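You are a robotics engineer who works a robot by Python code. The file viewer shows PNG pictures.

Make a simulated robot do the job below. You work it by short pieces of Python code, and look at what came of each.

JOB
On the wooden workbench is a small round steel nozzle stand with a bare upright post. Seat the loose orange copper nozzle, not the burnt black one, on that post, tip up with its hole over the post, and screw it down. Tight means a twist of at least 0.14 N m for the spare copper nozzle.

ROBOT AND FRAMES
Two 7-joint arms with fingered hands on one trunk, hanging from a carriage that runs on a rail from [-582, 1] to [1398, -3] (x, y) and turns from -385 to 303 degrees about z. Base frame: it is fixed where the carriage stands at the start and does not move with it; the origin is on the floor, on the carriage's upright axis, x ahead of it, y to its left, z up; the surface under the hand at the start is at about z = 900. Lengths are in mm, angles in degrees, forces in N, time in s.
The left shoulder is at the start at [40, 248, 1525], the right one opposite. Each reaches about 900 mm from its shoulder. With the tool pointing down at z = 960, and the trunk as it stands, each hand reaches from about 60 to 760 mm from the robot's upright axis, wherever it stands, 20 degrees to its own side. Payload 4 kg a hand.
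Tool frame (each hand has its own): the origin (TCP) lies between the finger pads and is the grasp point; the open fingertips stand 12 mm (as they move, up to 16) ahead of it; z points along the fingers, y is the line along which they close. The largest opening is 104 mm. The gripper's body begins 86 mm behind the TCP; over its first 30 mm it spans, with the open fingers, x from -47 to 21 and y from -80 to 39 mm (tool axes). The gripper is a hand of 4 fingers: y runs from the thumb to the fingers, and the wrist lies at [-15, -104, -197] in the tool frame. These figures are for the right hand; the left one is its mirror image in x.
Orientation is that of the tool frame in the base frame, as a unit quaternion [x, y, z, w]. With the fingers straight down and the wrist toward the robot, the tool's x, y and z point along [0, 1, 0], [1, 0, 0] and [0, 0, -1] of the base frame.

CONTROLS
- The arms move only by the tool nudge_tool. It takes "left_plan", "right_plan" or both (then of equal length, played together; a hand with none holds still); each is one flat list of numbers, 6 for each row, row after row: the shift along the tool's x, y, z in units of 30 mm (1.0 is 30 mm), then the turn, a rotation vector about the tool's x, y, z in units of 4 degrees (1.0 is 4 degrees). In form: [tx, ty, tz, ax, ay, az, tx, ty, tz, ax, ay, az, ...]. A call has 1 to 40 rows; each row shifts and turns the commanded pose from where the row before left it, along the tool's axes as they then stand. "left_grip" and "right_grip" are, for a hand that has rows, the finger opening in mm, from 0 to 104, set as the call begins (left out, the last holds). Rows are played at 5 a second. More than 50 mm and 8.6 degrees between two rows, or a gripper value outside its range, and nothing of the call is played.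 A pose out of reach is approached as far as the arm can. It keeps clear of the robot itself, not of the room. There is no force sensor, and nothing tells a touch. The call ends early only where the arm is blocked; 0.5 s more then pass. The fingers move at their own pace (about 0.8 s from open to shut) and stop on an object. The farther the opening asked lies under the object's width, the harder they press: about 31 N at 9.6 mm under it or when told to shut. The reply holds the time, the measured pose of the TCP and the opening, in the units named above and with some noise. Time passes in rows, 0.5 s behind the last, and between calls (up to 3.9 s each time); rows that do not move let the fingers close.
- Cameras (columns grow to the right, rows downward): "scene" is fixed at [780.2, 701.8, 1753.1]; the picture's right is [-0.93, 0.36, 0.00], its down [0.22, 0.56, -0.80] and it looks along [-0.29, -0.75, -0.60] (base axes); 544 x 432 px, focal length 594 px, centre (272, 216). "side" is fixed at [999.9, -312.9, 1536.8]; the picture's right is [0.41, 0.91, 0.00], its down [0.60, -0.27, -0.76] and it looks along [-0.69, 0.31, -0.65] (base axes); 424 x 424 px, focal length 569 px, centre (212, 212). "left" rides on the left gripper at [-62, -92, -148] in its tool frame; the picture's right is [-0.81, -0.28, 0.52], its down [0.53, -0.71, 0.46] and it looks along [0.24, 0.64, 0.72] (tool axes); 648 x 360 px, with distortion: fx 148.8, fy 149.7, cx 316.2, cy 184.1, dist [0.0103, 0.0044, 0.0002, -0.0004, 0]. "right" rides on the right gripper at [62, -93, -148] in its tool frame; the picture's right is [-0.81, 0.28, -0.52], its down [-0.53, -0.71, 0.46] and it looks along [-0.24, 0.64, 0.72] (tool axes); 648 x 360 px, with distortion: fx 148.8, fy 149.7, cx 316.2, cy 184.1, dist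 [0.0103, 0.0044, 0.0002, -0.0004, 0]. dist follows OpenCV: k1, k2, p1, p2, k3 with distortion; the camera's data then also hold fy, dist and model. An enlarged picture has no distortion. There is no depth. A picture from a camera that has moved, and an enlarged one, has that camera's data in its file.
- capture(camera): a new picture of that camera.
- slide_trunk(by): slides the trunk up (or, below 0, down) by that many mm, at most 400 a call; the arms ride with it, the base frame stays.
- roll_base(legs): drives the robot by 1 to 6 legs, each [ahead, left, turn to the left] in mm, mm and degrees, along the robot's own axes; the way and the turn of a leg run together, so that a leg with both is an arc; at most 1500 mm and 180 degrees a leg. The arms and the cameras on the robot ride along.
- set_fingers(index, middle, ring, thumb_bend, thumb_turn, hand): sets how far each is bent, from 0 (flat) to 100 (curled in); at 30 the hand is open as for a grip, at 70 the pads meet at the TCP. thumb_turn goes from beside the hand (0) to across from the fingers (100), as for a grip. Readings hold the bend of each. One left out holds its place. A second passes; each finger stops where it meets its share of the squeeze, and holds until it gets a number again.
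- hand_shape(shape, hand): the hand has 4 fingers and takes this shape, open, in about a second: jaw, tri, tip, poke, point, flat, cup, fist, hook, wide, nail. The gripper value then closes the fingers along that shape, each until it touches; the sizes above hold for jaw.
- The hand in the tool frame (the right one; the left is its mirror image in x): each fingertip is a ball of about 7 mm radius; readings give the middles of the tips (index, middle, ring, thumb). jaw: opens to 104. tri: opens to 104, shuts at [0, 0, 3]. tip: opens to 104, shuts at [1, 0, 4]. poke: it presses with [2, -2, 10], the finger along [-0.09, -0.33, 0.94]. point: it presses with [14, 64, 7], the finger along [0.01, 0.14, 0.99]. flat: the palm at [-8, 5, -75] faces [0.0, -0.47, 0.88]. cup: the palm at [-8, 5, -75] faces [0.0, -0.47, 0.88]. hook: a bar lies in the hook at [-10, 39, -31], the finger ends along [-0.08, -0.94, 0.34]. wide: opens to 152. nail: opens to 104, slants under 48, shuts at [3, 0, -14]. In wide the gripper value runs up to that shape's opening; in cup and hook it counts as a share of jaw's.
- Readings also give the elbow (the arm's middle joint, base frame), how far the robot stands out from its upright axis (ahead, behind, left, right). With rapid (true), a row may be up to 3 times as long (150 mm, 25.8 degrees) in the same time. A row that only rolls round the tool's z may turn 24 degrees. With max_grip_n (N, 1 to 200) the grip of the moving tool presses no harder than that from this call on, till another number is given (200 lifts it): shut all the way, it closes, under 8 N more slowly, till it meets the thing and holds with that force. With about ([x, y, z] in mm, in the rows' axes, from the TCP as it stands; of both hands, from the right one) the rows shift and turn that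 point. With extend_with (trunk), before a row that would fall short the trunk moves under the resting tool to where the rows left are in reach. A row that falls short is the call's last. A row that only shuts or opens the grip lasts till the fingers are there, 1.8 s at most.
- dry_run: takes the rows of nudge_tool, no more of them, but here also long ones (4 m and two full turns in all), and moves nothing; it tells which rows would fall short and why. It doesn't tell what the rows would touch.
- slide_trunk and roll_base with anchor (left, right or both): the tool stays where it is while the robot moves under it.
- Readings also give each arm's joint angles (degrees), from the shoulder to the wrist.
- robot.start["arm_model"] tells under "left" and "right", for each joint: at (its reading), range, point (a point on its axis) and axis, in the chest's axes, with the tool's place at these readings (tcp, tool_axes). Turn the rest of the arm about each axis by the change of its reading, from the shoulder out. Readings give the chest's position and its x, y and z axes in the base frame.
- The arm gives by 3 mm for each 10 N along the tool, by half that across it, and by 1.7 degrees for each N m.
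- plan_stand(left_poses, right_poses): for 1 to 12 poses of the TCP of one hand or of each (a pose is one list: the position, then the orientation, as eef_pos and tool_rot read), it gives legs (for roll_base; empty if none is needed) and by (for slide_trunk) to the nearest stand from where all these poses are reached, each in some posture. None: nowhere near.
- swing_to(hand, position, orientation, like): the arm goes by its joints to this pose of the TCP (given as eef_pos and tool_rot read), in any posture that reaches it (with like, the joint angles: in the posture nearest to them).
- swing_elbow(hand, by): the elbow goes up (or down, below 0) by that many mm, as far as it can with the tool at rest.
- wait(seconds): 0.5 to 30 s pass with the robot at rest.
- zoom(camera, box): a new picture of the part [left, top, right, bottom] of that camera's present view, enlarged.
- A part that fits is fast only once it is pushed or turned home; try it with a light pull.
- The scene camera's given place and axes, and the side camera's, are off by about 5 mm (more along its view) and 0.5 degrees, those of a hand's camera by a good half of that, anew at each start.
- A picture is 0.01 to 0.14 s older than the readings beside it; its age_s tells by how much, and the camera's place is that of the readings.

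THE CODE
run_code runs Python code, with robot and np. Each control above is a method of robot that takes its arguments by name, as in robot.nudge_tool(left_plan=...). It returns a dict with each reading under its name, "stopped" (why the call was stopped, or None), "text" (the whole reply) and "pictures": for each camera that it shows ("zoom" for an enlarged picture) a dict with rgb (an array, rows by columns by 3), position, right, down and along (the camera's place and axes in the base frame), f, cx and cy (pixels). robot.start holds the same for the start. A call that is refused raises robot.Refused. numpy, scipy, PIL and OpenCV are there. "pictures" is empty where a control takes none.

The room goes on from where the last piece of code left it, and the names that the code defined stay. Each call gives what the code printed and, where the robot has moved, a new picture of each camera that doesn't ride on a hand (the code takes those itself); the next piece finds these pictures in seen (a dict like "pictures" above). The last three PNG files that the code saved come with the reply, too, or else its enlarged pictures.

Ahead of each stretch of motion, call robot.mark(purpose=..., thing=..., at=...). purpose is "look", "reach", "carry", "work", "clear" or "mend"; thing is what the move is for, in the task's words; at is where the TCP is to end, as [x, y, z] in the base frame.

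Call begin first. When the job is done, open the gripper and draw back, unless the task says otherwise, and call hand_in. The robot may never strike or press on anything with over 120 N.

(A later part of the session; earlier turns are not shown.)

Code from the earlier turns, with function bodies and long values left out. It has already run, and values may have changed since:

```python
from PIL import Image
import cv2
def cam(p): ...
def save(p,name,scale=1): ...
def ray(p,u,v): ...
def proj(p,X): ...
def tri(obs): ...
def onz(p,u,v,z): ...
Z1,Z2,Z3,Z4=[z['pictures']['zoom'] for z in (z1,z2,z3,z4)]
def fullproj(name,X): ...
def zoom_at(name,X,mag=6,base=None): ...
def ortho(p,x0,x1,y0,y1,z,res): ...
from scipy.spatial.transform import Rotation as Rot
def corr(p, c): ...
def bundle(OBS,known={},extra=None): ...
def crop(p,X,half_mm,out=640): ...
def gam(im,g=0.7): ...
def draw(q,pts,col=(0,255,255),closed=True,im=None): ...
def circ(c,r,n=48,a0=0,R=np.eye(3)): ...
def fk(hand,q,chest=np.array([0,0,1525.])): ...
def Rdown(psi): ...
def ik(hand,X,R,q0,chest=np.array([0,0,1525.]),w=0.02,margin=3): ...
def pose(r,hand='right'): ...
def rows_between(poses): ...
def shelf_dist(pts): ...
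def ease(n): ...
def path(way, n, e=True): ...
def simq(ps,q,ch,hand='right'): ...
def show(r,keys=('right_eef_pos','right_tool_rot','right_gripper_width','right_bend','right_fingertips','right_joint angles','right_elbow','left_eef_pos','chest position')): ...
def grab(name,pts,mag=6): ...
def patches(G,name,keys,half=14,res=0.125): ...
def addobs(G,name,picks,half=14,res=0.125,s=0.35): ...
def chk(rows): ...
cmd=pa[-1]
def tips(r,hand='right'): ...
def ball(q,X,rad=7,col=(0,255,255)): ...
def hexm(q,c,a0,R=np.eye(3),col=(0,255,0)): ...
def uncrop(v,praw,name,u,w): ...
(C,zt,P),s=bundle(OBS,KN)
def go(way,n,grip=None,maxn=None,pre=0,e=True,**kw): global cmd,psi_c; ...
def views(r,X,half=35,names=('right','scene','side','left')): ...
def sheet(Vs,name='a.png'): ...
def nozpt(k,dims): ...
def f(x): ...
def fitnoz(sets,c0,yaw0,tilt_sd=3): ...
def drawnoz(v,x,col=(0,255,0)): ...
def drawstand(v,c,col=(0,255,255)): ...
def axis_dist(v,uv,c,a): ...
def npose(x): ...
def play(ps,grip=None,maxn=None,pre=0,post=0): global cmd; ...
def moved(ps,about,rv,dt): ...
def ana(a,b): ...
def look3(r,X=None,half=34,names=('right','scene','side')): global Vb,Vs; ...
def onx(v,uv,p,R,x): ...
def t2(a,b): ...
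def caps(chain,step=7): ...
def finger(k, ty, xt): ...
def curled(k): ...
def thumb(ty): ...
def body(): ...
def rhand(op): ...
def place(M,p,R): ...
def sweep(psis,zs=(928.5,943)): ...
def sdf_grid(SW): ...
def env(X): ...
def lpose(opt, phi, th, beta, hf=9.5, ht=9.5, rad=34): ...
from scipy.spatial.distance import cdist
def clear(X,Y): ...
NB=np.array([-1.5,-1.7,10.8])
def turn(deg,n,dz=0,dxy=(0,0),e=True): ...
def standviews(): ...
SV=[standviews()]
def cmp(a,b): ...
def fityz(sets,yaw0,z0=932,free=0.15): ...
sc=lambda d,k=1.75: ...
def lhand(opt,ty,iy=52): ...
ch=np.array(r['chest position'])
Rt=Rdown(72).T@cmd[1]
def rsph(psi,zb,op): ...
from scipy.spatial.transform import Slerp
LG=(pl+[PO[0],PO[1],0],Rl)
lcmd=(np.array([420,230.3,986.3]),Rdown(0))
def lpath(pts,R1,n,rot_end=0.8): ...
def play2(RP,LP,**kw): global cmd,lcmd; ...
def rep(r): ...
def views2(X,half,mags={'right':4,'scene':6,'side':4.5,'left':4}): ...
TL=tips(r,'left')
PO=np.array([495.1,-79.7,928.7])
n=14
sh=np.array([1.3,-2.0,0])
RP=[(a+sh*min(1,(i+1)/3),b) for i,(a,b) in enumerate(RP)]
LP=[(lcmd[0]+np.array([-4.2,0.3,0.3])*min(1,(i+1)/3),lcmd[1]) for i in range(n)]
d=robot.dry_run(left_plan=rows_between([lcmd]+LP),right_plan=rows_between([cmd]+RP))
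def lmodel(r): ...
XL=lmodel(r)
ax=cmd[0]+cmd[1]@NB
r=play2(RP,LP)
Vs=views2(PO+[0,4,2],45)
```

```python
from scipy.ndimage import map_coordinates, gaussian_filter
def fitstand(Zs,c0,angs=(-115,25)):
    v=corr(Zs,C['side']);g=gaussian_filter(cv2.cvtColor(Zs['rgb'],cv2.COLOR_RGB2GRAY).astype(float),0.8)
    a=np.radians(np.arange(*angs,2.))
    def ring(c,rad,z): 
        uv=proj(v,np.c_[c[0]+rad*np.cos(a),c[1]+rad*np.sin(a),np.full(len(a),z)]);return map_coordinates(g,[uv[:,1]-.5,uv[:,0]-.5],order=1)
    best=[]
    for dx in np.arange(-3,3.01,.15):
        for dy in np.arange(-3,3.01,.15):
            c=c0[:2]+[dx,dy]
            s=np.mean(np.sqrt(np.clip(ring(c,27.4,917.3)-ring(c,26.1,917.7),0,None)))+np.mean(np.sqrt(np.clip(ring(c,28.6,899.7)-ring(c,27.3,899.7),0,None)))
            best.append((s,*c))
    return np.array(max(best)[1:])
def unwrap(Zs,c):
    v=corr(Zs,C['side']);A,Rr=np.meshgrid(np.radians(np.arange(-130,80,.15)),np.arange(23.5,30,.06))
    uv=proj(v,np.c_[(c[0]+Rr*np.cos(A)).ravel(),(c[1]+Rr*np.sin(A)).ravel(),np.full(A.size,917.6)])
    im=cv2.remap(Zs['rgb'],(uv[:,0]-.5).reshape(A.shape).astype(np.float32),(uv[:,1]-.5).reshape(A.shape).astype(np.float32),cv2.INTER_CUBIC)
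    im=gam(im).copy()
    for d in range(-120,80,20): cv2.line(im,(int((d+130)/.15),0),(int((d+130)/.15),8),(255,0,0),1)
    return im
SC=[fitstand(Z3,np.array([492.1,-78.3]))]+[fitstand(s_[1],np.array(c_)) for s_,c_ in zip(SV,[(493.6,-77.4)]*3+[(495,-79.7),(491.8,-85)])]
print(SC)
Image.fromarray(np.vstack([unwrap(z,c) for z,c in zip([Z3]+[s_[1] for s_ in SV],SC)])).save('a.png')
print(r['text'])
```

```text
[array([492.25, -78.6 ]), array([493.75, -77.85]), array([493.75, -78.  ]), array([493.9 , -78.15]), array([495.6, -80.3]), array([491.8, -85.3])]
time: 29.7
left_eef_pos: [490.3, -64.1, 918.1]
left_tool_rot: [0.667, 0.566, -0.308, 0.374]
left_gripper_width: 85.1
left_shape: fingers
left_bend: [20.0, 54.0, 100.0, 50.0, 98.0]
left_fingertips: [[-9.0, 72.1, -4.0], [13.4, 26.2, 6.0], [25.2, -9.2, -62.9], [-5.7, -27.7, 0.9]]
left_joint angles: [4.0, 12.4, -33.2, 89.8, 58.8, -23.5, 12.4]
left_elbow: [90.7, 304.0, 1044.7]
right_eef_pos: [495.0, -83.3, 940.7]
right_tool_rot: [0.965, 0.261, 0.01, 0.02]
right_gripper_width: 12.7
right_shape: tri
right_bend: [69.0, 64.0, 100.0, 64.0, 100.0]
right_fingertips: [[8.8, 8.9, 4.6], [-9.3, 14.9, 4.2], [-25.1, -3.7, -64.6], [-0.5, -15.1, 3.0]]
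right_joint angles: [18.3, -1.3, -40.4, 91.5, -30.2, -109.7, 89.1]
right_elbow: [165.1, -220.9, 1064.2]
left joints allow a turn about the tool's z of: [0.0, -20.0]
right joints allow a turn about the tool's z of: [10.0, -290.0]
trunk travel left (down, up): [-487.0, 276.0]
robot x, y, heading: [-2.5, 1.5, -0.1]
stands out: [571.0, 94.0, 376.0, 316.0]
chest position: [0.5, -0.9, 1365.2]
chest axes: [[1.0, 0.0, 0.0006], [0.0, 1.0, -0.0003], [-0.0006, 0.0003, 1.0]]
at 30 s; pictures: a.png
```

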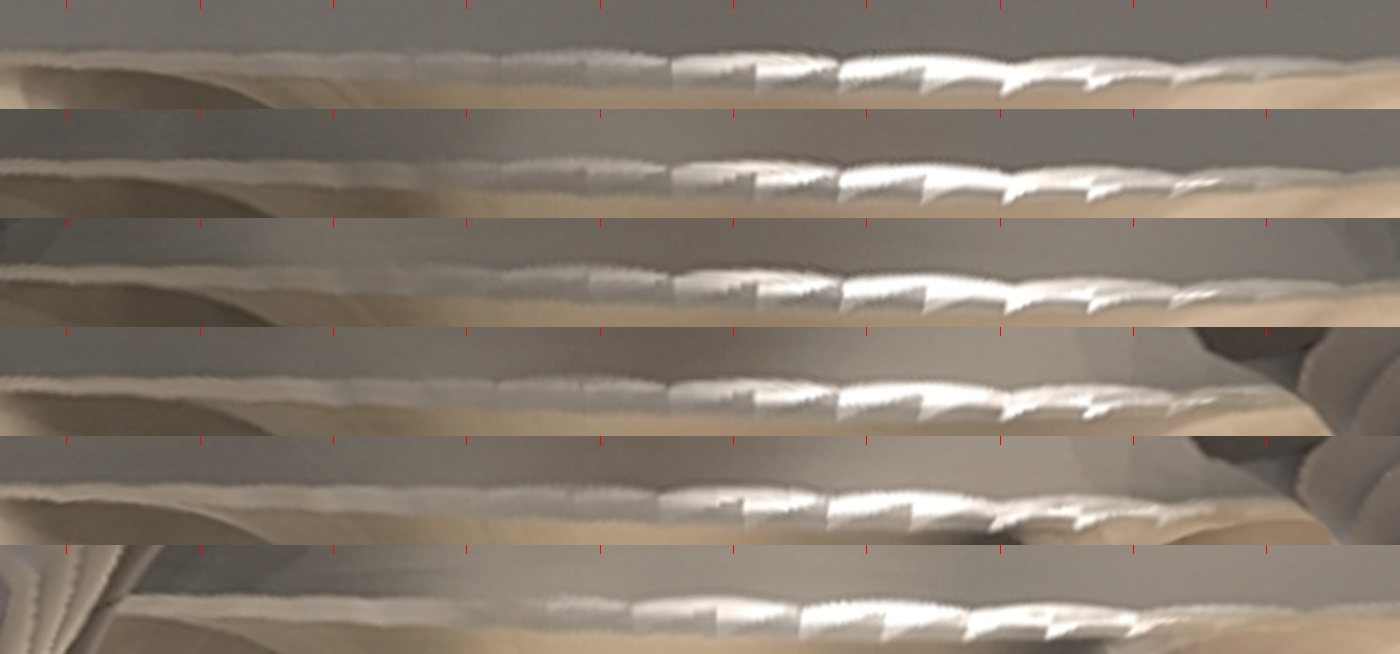

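```python
PO=np.array([493.0,-82.5,928.7])
psis=list(range(90,-76,-15));print(psis)
for phi,th,beta in ((105,32,86),(112,32,86),(120,32,86),(112,31,90),(120,31,90),(128,31,90)):
    pl,Rl,M,ty=lpose('jaw_m',phi,th,beta,10,10.5,33);X=place(M,pl,Rl);e=env(X);i=np.argsort(e)[:4]
    q,er=ik('left',pl+[PO[0],PO[1],0],Rl,np.array(r['left_joint angles']),ch)
    print(phi,th,beta,'ty',round(ty,1),'env',e[i],M[i,:3].round().tolist(),q.round(),round(er,1),fk('left',q,ch)[2][3].round())
    for z in (918,928,932):
        print('   ',z,[int(round(min(clear(X,rsph(a,z,op)) for op in (0,9)))) for a in psis])
    Lp=[lcmd,(pl+[PO[0],PO[1],0],Rl)];Rp=[cmd,cmd]
    ax=cmd[0]+cmd[1]@NB
    for a in (30,60,90,120,90,60,30,0): Rp.append(moved(cmd,ax,[0,0,a],[0,0,3]));Lp.append(Lp[-1])
    print('   ',robot.dry_run(right_plan=rows_between(Rp),left_plan=rows_between(Lp))['text'].split('\n')[:1])
```

```text
[90, 75, 60, 45, 30, 15, 0, -15, -30, -45, -60, -75]
105 32 86 ty 32.5 env [2.75 2.75 3.   3.4 ] [[28.0, 18.0, -30.0], [28.0, 18.0, -30.0], [11.0, 32.0, 4.0], [-0.0, -32.0, 3.0]] [ -9.  -8. -20.  92.  32. -23.  17.] 0.0 [  17.  190. 1045.]
    918 [-1, -3, -2, 0, 2, 2, 0, 2, 5, 10, 11, 6]
    928 [-3, -4, -1, 0, 4, 9, 7, 6, 8, 12, 14, 9]
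    932 [-2, -2, 0, 1, 5, 11, 10, 9, 10, 14, 15, 10]
    ['every row is in reach']
112 32 86 ty 32.5 env [2.75 2.75 3.   3.5 ] [[28.0, 18.0, -30.0], [28.0, 18.0, -30.0], [11.0, 32.0, 4.0], [-0.0, -32.0, 3.0]] [-14. -18. -15.  93.  25. -20.  13.] 0.0 [  -7.  140. 1061.]
    918 [-2, -3, 0, 1, 3, 1, 1, 3, 7, 12, 8, 4]
    928 [-4, -2, -1, 1, 7, 8, 6, 7, 10, 15, 11, 7]
    932 [-3, -1, 0, 3, 8, 11, 9, 9, 12, 16, 12, 9]
    ['every row is in reach']
120 32 86 ty 32.5 env [2.75 2.75 3.   3.5 ] [[28.0, 18.0, -30.0], [28.0, 18.0, -30.0], [11.0, 32.0, 4.0], [-0.0, -32.0, 3.0]] [-17. -20. -17.  93.  -2. -13.  40.] 0.1 [ -19.  128. 1068.]
    918 [-3, -2, 0, 2, 2, 0, 2, 5, 10, 11, 6, 3]
    928 [-4, -1, 0, 4, 9, 7, 6, 8, 12, 14, 9, 6]
    932 [-2, 0, 1, 5, 11, 10, 9, 10, 14, 15, 10, 8]
    ['every row is in reach']
112 31 90 ty 32.5 env [2.07 2.07 3.   3.5 ] [[28.0, 18.0, -30.0], [28.0, 18.0, -30.0], [11.0, 33.0, 4.0], [-0.0, -33.0, 3.0]] [-14. -17. -15.  93.  27. -19.  12.] 0.0 [  -6.  143. 1060.]
    918 [-3, -4, -1, 0, 3, 0, 1, 3, 7, 11, 8, 3]
    928 [-5, -3, -2, 0, 6, 7, 6, 7, 10, 15, 11, 6]
    932 [-4, -1, 0, 2, 7, 10, 9, 9, 12, 16, 12, 8]
    ['every row is in reach']
120 31 90 ty 32.5 env [2.07 2.07 3.   3.5 ] [[28.0, 18.0, -30.0], [28.0, 18.0, -30.0], [11.0, 33.0, 4.0], [-0.0, -33.0, 3.0]] [-17. -20. -17.  92.   0. -12.  38.] 0.1 [ -18.  128. 1068.]
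    918 [-4, -3, -1, 1, 1, 0, 1, 5, 10, 10, 5, 2]
    928 [-5, -2, -1, 3, 8, 6, 6, 8, 12, 13, 8, 5]
    932 [-3, -1, 0, 5, 10, 9, 9, 10, 14, 15, 10, 7]
    ['every row is in reach']
128 31 90 ty 32.5 env [2.07 2.07 3.   3.5 ] [[28.0, 18.0, -30.0], [28.0, 18.0, -30.0], [11.0, 33.0, 4.0], [-0.0, -33.0, 3.0]] [-17. -20. -21.  91. -56. -13.  97.] 0.2 [ -22.  126. 1069.]
    918 [-4, -1, 0, 2, 0, 1, 3, 7, 11, 7, 3, 3]
    928 [-3, -2, 1, 6, 7, 6, 7, 10, 15, 10, 6, 6]
    932 [-1, 0, 2, 7, 10, 9, 9, 12, 17, 11, 8, 7]
    ['every row is in reach']
at 30 s; pictures: scene, side
```

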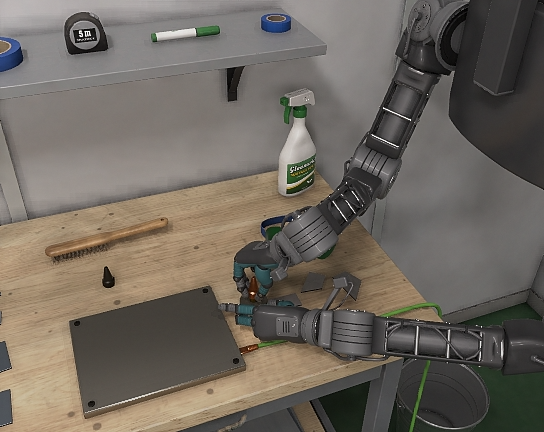

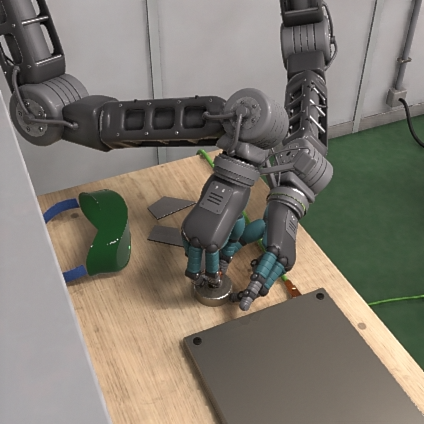

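```python
psis=[70,60,52,45,30,15,0,-15,-30,-45,-60,-68];print(psis)
for iy in (76,102):
  lhand.__defaults__=(iy,)
  for phi,th,beta in ((108,32,80),(115,32,80),(115,32,84)):
    pl,Rl,M,ty=lpose('jaw_m',phi,th,beta,10,10.5,33);X=place(M,pl,Rl);e=env(X);i=np.argsort(e)[:4]
    print(iy,phi,th,beta,'ty',round(ty,1),'env',e[i],pl)
    for z in (928,932):
        print('   ',z,[int(round(min(clear(X,rsph(a,z,op)) for op in (0,10.5)))) for a in psis])
    Y=rsph(52,929,10.5);Dm=cdist(X[:,:3],Y[:,:3])-X[:,3:]-Y[:,3];i,j=np.unravel_index(Dm.argmin(),Dm.shape);print('      ',M[i].round(),rhand(10.5)[j].round())
```

```text
[70, 60, 52, 45, 30, 15, 0, -15, -30, -45, -60, -68]
76 108 32 80 ty 32.0 env [2.79 2.79 3.   3.19] [ -2.69   5.24 916.7 ]
    928 [0, 1, 2, 3, 7, 9, 7, 6, 9, 13, 15, 13]
    932 [2, 2, 3, 4, 9, 12, 10, 9, 11, 14, 16, 14]
       [-11.  42. -66.  10.] [ 10.  44. -29.   9.]
76 115 32 80 ty 32.0 env [2.79 2.79 3.   3.5 ] [ -3.3    4.87 916.7 ]
    928 [2, 2, 3, 4, 10, 8, 6, 7, 10, 15, 13, 10]
    932 [2, 3, 4, 6, 11, 11, 9, 10, 12, 17, 14, 12]
       [-10.  48. -61.  10.] [ 10.  44. -29.   9.]
76 115 32 84 ty 32.4 env [2.76 2.76 3.   3.5 ] [ -2.33   2.81 916.7 ]
    928 [0, 0, 1, 3, 9, 7, 6, 7, 10, 15, 11, 9]
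    932 [0, 1, 2, 4, 10, 10, 8, 9, 12, 17, 12, 10]
       [-10.  48. -61.  10.] [ 10.  44. -29.   9.]
102 108 32 80 ty 32.0 env [2.79 2.79 3.   3.19] [ -2.69   5.24 916.7 ]
    928 [3, 3, 4, 6, 10, 9, 7, 6, 9, 13, 15, 13]
    932 [3, 3, 5, 7, 12, 12, 10, 9, 11, 14, 16, 14]
       [-11.  44. -68.  10.] [ 10.  44. -29.   9.]
102 115 32 80 ty 32.0 env [2.79 2.79 3.   3.5 ] [ -3.3    4.87 916.7 ]
    928 [3, 4, 6, 8, 11, 8, 6, 7, 10, 15, 13, 10]
    932 [3, 5, 7, 9, 13, 11, 9, 10, 12, 17, 14, 12]
       [-10.  51. -64.  10.] [ 10.  44. -29.   9.]
102 115 32 84 ty 32.4 env [2.76 2.76 3.   3.5 ] [ -2.33   2.81 916.7 ]
    928 [1, 2, 4, 6, 10, 7, 6, 7, 10, 15, 11, 9]
    932 [1, 3, 5, 7, 13, 10, 8, 9, 12, 17, 12, 10]
       [-11.  44. -68.  10.] [ 10.  44. -29.   9.]
at 30 s; pictures: none, as the robot has not moved
```

```python
robot.mark(purpose='mend',thing='nozzle stand (deeper hold)',at=[490,-78,918])
r=robot.set_fingers(index=3,middle=44,thumb_bend=45,thumb_turn=100,hand='left');rep(r)
SV.append(standviews());SC.append(fitstand(SV[-1][1],np.array([492.8,-83.])));print(SC[-1])
PO=np.array([SC[-1][0]-.1,SC[-1][1]+.3,928.7])
print(tips(r,'left')-[PO[0],PO[1],900])
Vs=views2(PO+[0,4,-4],55)
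for n,(z,v) in Vs.items(): drawstand(v,PO)
sheet(Vs,'c.png')
```

```text
t 31.0 stopped None
  right [495.4 -83.1 940.5] meas-cmd [-0.45 -1.8   2.45] rot err [-0.27 -0.09 -0.1 ] w 13.4 [69.0, 65.0, 100.0, 63.0, 100.0] [[8.8, 8.9, 4.6], [-9.2, 13.9, 3.2], [-25.1, -3.7, -64.6], [-0.4, -15.8, 3.2]]
  left [486.9 -65.4 916.9] meas-cmd [-0.34 -0.12 -1.1 ] rot err [-0.03 -0.03 -0.05] w 112.6 [9.0, 44.0, 100.0, 52.0, 98.0] [[-9.3, 85.7, -12.6], [12.1, 40.9, 4.4], [25.2, -9.2, -62.9], [-0.1, -40.3, 3.2]]
  psi -60.1 [18.5, -1.5, -40.3, 91.1, -30.3, -109.8, 89.2] [164.5, -217.9, 1067.1] [0.1, -1.0, 1365.1]
[492.2  -84.65]
[[ 77.55  17.9   44.11]
 [ 37.2   18.28  10.56]
 [-10.71  86.23  27.79]
 [-44.9   19.41   9.28]]
at 31 s; pictures: scene, side, c.png
```

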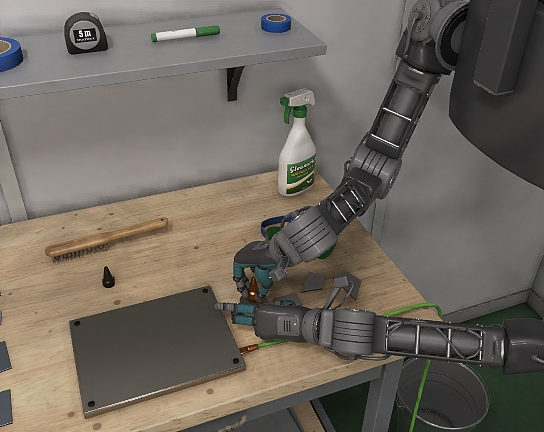

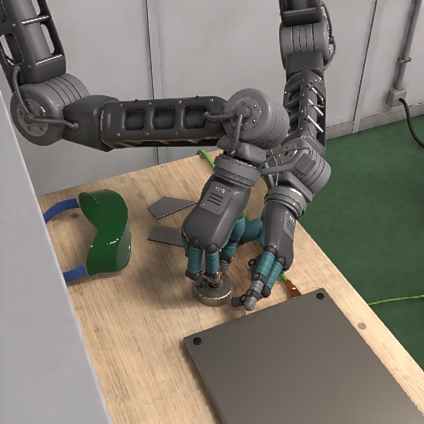

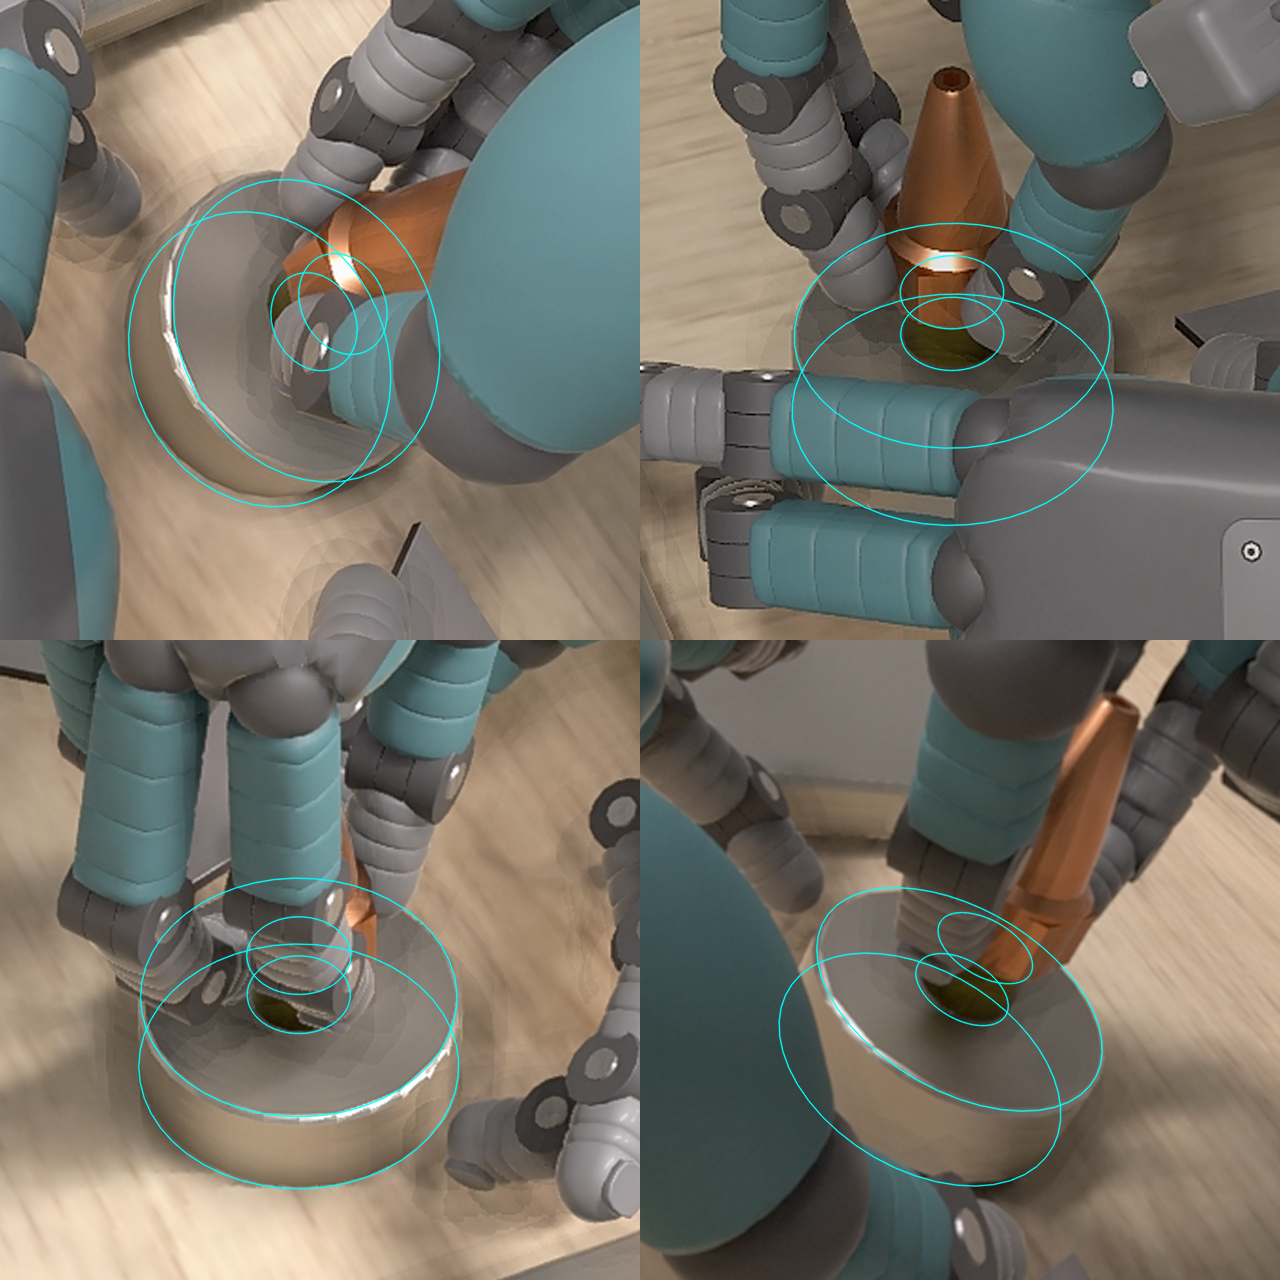

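```python
lhand.__defaults__=(98,)
pl,Rl,M,ty=lpose('jaw_m',113,32,82,11,12,33);LG=(pl+[PO[0],PO[1],0]+[-0.3,-0.3,0.4],Rl)
sl=Slerp([0,1],Rot.from_matrix([lcmd[1],Rl]))
LP=[(lcmd[0]+(LG[0]-lcmd[0])*t+np.array([1.5,0,1.5])*np.sin(np.pi*t),sl(t).as_matrix()) for t in ease(6)[1:]]
ax=cmd[0]+cmd[1]@NB;print('axis',ax)
sh=np.array([PO[0]+.3-ax[0],PO[1]-.6-ax[1],1.5]);print(sh)
RP=[(cmd[0]+sh*min(1,t*1.5),cmd[1]) for t in ease(6)[1:]]
ft=np.array(r['left_fingertips'])
F=finger('i',98,9)+finger('m',41,-12)+curled('r');Mo=np.array(F+thumb(-40)+body());Mo[:,0]*=-1
for (a,b),(c_,d_) in zip(LP,RP):
    tp=a+ft@b.T-[PO[0],PO[1],900];X=place(Mo,a-[PO[0],PO[1],0],b)
    print([(round(np.hypot(*tp[i,:2]),1),round(tp[i,2],1)) for i in (1,3)],round(env(X).min(),1),round(clear(X,place(rhand(0),c_+[0,0,2]-[PO[0],PO[1],0],d_)),1))
print(chk(rows_between([lcmd]+LP)),robot.dry_run(left_plan=rows_between([lcmd]+LP),right_plan=rows_between([cmd]+RP))['text'])
```

```text
axis [494.01 -80.91 927.18]
[-1.61 -4.04  1.5 ]
[(np.float64(42.6), np.float64(12.2)), (np.float64(46.5), np.float64(11.1))] 1.6 24.9
[(np.float64(43.4), np.float64(12.8)), (np.float64(43.8), np.float64(11.9))] 2.4 26.2
[(np.float64(43.7), np.float64(13.0)), (np.float64(41.6), np.float64(12.3))] 2.9 24.9
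[(np.float64(43.2), np.float64(12.7)), (np.float64(40.7), np.float64(12.2))] 2.8 22.0
[(np.float64(42.1), np.float64(12.0)), (np.float64(40.8), np.float64(11.7))] 3.1 18.6
[(np.float64(41.2), np.float64(11.4)), (np.float64(41.4), np.float64(11.3))] 4.3 16.4
(np.float64(3.2354533882014755), np.float64(4.720742940226165)) every row is in reach
left fingertips at the last pose, as now bent (base frame): [[565.0, -49.0, 944.0], [528.0, -64.0, 911.0], [456.0, -21.0, 929.0], [452.0, -95.0, 910.0]]
right fingertips at the last pose, as now bent (base frame): [[506.0, -88.0, 936.0], [493.0, -102.0, 937.0], [468.0, -92.0, 1004.0], [486.0, -71.0, 936.0]]
at 31 s; pictures: scene, side
```

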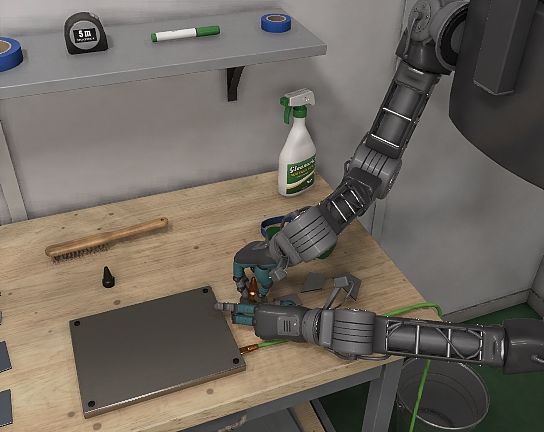

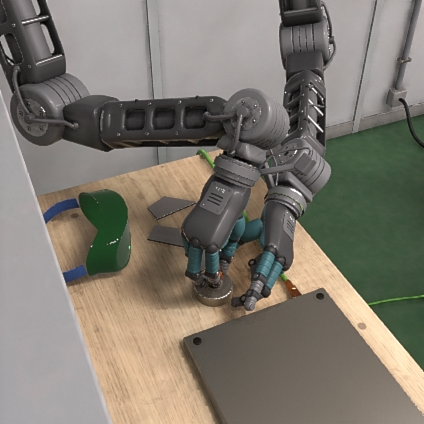

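```python
LP=[(a+[0,0,0.9],b) for a,b in LP]
robot.mark(purpose='mend',thing='nozzle stand (deeper hold)',at=[float(x) for x in LP[-1][0].round(1)])
r=play2(RP,LP)
SV.append(standviews());SC.append(fitstand(SV[-1][1],PO));print(SC[-1])
PO=np.array([SC[-1][0]-.1,SC[-1][1]+.3,928.7])
TL=tips(r,'left');print(TL-[PO[0],PO[1],900])
Vs=views2(PO+[0,4,-4],55)
for n,(z,v) in Vs.items():
    for i in (1,3): ball(v,TL[i],6.5,(255,255,0))
sheet(Vs,'c.png')
```

```text
t 34.3 stopped None
  right [494.7 -84.2 940.1] meas-cmd [0.46 1.14 0.55] rot err [-0.05 -0.03 -0.09] w 13.7 [69.0, 66.0, 100.0, 63.0, 100.0] [[9.0, 9.3, 2.5], [-9.4, 12.8, 2.4], [-25.1, -3.7, -64.6], [1.4, -16.0, 3.0]]
  left [489.8 -80.7 917.5] meas-cmd [ 0.64 -0.01 -1.76] rot err [-0.02 -0.34 -0.27] w 122.9 [0.0, 44.0, 100.0, 58.0, 98.0] [[-12.3, 94.6, -23.2], [10.3, 41.4, 3.9], [25.2, -9.2, -62.9], [0.3, -40.1, 2.7]]
  psi -60.1 [18.1, -1.1, -40.1, 91.8, -30.1, -109.7, 89.0] [162.7, -218.8, 1065.2] [0.2, -0.5, 1365.4]
[491.35 -85.7 ]
[[ 80.29  45.55  53.39]
 [ 38.21  20.15  12.65]
 [-32.69  64.56  28.29]
 [-38.24  -9.73  10.17]]
at 34 s; pictures: scene, side, c.png
```

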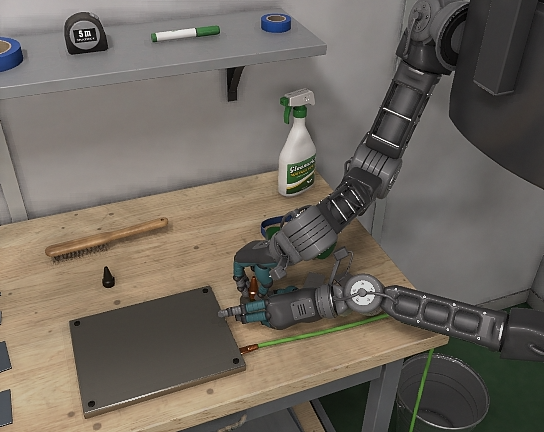

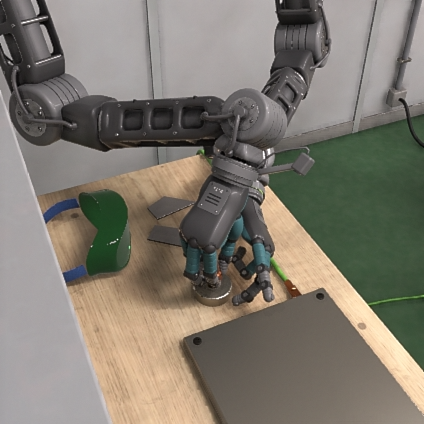

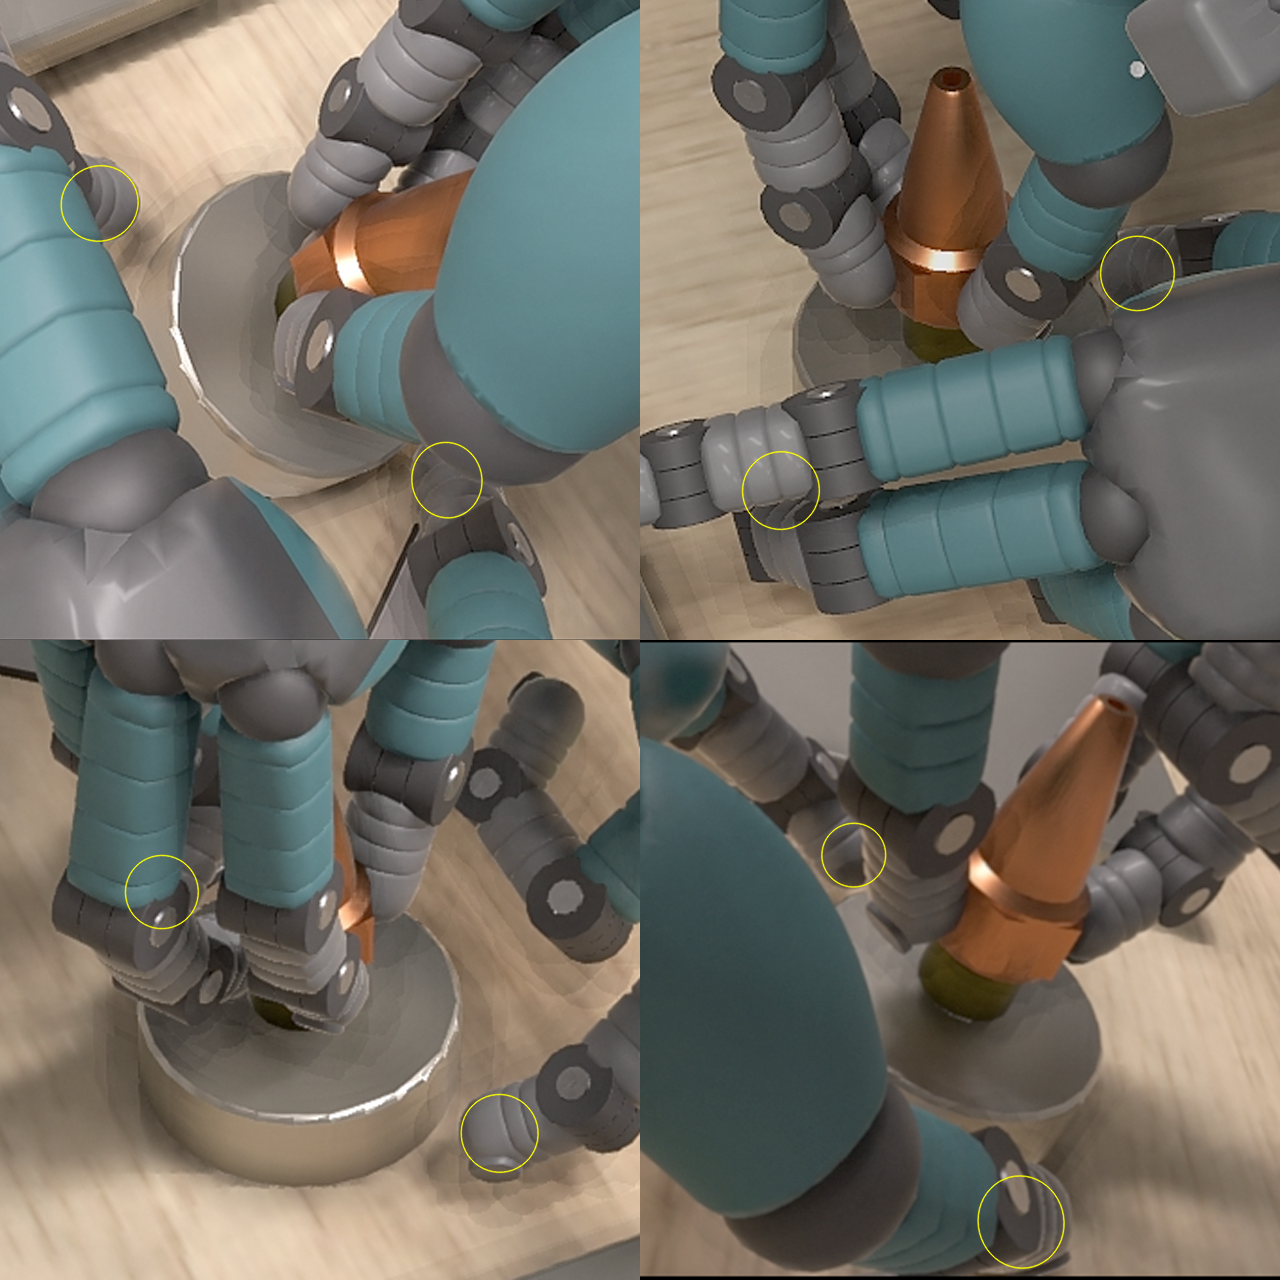

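```python
robot.mark(purpose='work',thing='nozzle stand (hold it still)',at=[490,-80,918])
r=robot.set_fingers(middle=60,thumb_bend=51,hand='left');rep(r)
def track(r,half=50):
    global PO,Vs
    SV.append(standviews());SC.append(fitstand(SV[-1][1],PO));print('stand',SC[-1])
    PO=np.array([SC[-1][0]-.1,SC[-1][1]+.3,928.7])
    TL=tips(r,'left')-[PO[0],PO[1],900];print('left tips r,heading,h',[(round(np.hypot(*TL[i,:2]),1),round(np.degrees(np.arctan2(TL[i,1],TL[i,0]))),round(TL[i,2],1)) for i in (1,3)])
    Vs=views2(PO+[0,0,2],half);sheet(Vs,'c.png')
    Image.fromarray(np.vstack([unwrap(s_[1],c) for s_,c in zip(SV[-3:],SC[-3:])])).save('b.png')
track(r)
```

```text
t 35.6 stopped None
  right [494.6 -84.4 940.1] meas-cmd [0.36 0.94 0.55] rot err [-0.08  0.08 -0.1 ] w 13.7 [70.0, 66.0, 100.0, 63.0, 100.0] [[8.8, 7.8, 2.9], [-9.4, 12.8, 2.4], [-25.1, -3.7, -64.6], [0.3, -16.0, 2.5]]
  left [491.9 -78.8 919.8] meas-cmd [2.74 1.89 0.54] rot err [-0.02 -0.34 -0.27] w 119.7 [0.0, 53.0, 100.0, 44.0, 99.0] [[-12.3, 94.6, -23.2], [11.8, 28.2, 6.2], [25.2, -9.2, -62.9], [1.3, -36.8, 3.7]]
  psi -60.1 [18.0, -1.1, -40.1, 91.8, -30.1, -109.7, 89.0] [162.7, -218.8, 1065.2] [0.5, -0.4, 1365.4]
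stand [490.95 -86.  ]
left tips r,heading,h [(np.float64(33.8), 31, np.float64(10.6)), (np.float64(33.0), -168, np.float64(11.6))]
at 36 s; pictures: scene, side, c.png, b.png
```

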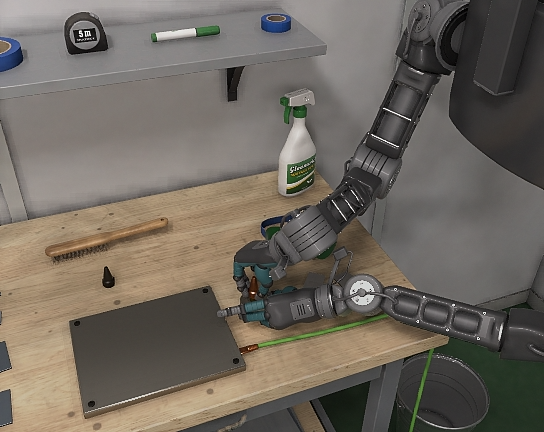

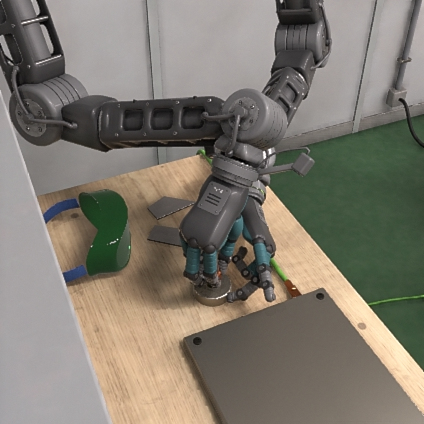

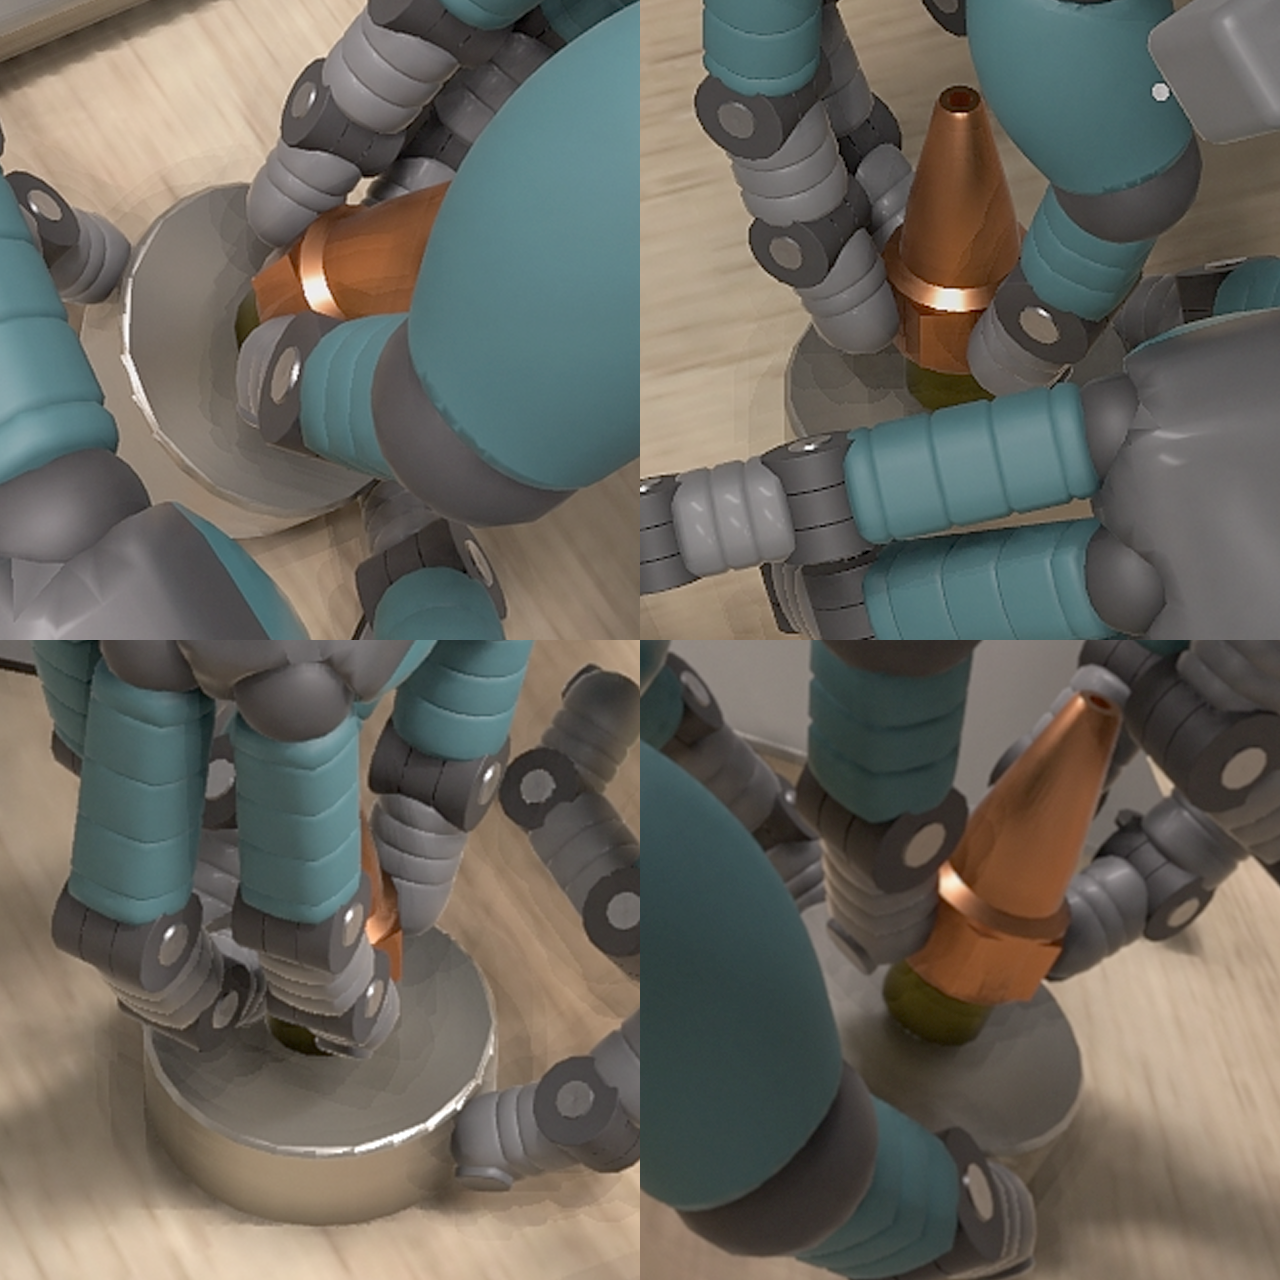

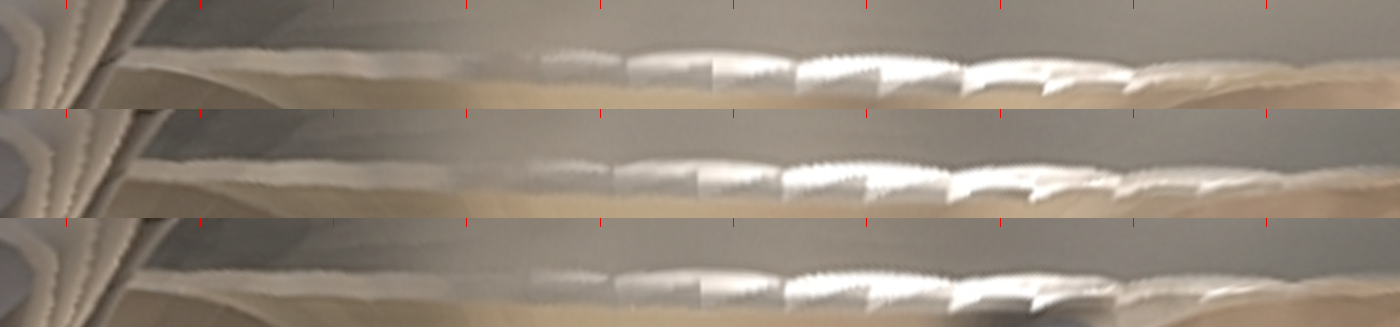

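```python
def axis_in_tool(r,angs=(-50,55)):
    p,R=pose(r);z=Vs['right'][0];v=corr(z,C['right'])
    g=gaussian_filter(cv2.cvtColor(z['rgb'],cv2.COLOR_RGB2GRAY).astype(float),0.6)
    hd=np.arctan2(*(v['position']-PO)[1::-1]);a=hd+np.radians(np.arange(*angs,2.))
    def ring(c,rad,zz_):
        uv=proj(v,np.c_[c[0]+rad*np.cos(a),c[1]+rad*np.sin(a),np.full(len(a),zz_)]);return map_coordinates(g,[uv[:,1]-.5,uv[:,0]-.5],order=1)
    best=max((np.mean(np.sqrt(np.clip(ring(c,27.4,917.3)-ring(c,26.1,917.7),0,None))),*c) for c in [PO[:2]+[dx,dy] for dx in np.arange(-4,4,.2) for dy in np.arange(-4,4,.2)])
    c=np.array([best[1],best[2],928.7]);w=crop(v,c+[0,0,-5],40,800);w['rgb']=gam(w['rgb']);drawstand(w,c);save(w,'a.png')
    nb=R.T@(c+[0,0,2.9]-p);print('seen axis - fixed-camera axis',c-PO,'in tool',nb);return nb
axis_in_tool(r)
def lmodel(r):
    ft=np.array(r['left_fingertips']);pm,Rm=pose(r,'left')
    F=finger('i',100,11)+finger('m',ft[1,1],-12)+curled('r');M=np.array(F+thumb(ft[3,1])+body());M[:,0]*=-1
    return place(M,pm-[PO[0],PO[1],0],Rm)
XL=lmodel(r)
for zb in (932,928): print([(a,round(clear(XL,rsph(a,zb,11)))) for a in range(75,-70,-15)])
print(cmd[0]+cmd[1]@NB,PO)
```

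```text
seen axis - fixed-camera axis [ 1.  -1.6  0. ] in tool [-3.89  0.79  8.51]
[(75, 4), (60, 6), (45, 9), (30, 13), (15, 9), (0, 7), (-15, 7), (-30, 9), (-45, 13), (-60, 16)]
[(75, 4), (60, 6), (45, 9), (30, 10), (15, 6), (0, 4), (-15, 4), (-30, 7), (-45, 12), (-60, 15)]
[492.4  -84.95 928.68] [490.85 -85.7  928.7 ]
at 36 s; pictures: a.png
```

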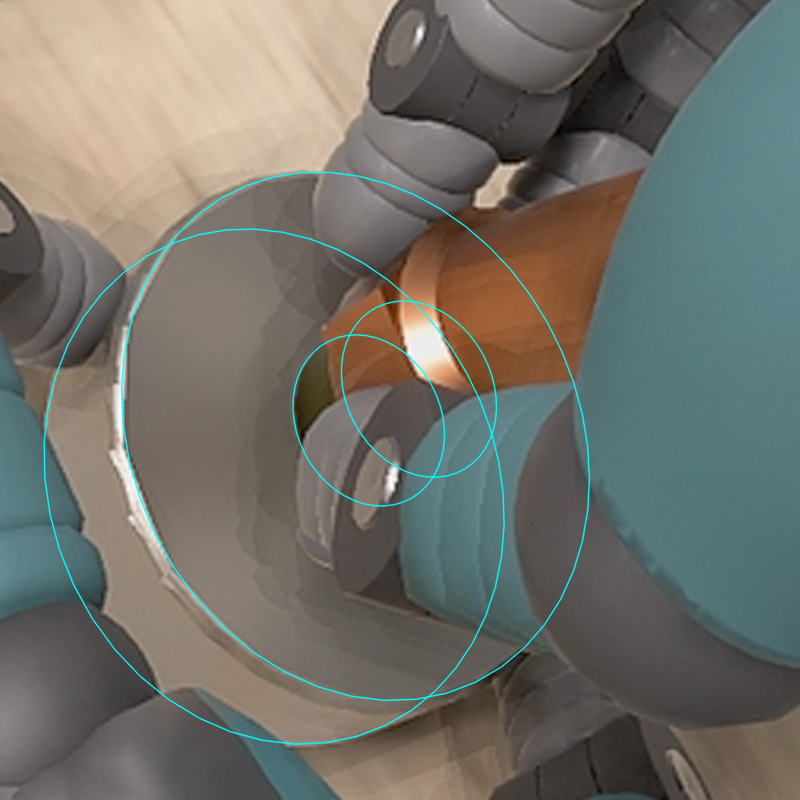

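```python
OFF=np.array([0,0.3,-0.7])
def rpose(psi,zb,nb):
    Rr=Rdown(psi)@Rt;return (np.array([PO[0],PO[1],zb])-Rr@np.array(nb)-OFF,Rr)
def back(psi0,psi1,zb,n=17,nb=(-1.2,-0.6,10.4)):
    tgt0=rpose(psi0,zb,nb)
    ps=[(cmd[0]+(tgt0[0]-cmd[0])*np.array([0.2,0.2,0.6]),cmd[1]),(tgt0[0],tgt0[1])]
    ts=0.7*np.linspace(0,1,n+1)[1:]+0.3*(lambda t:t*t*(3-2*t))(np.linspace(0,1,n+1)[1:])
    return ps+[rpose(psi0+(psi1-psi0)*t,zb,nb) for t in ts]
RP=back(-60,60,931.5)
LP=[(lcmd[0]+np.array([1.2,0.8,0])*min(1,(i+1)/2),lcmd[1]) for i in range(len(RP))]
print(RP[1][0]-cmd[0],chk(rows_between([cmd]+RP)),robot.dry_run(left_plan=rows_between([lcmd]+LP),right_plan=rows_between([cmd]+RP))['text'].split('\n')[0])
robot.mark(purpose='work',thing='orange copper nozzle (wind back for the next stroke)',at=[float(x) for x in RP[-1][0].round(1)])
r=play2(RP,LP,right_grip=35)
track(r);axis_in_tool(r)
```

```text
[-2.35 -0.26  3.07] (np.float64(2.25419538052884), np.float64(8.113983309586816)) every row is in reach
t 39.7 stopped None
  right [490.1 -84.7 943.1] meas-cmd [0.12 0.6  0.47] rot err [-0.   -0.03 -0.16] w 36.8 [57.0, 56.0, 95.0, 56.0, 100.0] [[9.2, 24.2, 4.2], [-9.1, 25.0, 4.3], [-25.3, -6.5, -57.0], [0.3, -25.8, 3.7]]
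  left [489.8 -79.5 919.3] meas-cmd [-0.56  0.39  0.04] rot err [-0.04 -0.2  -0.34] w 121.2 [0.0, 54.0, 100.0, 43.0, 100.0] [[-12.3, 94.6, -23.2], [11.3, 26.8, 6.4], [25.2, -9.2, -62.9], [2.2, -37.9, 3.8]]
  psi 59.8 [30.5, 38.9, -51.7, 102.5, 57.7, -54.1, -15.9] [192.0, -434.9, 1143.0] [0.2, -0.6, 1364.9]
stand [489.2 -86.9]
left tips r,heading,h [(np.float64(32.0), 31, np.float64(10.2)), (np.float64(34.4), -169, np.float64(10.2))]
seen axis - fixed-camera axis [2.4 0.2 0. ] in tool [-2.17 -1.24 11.44]
at 40 s; pictures: scene, side, c.png, b.png, a.png
```

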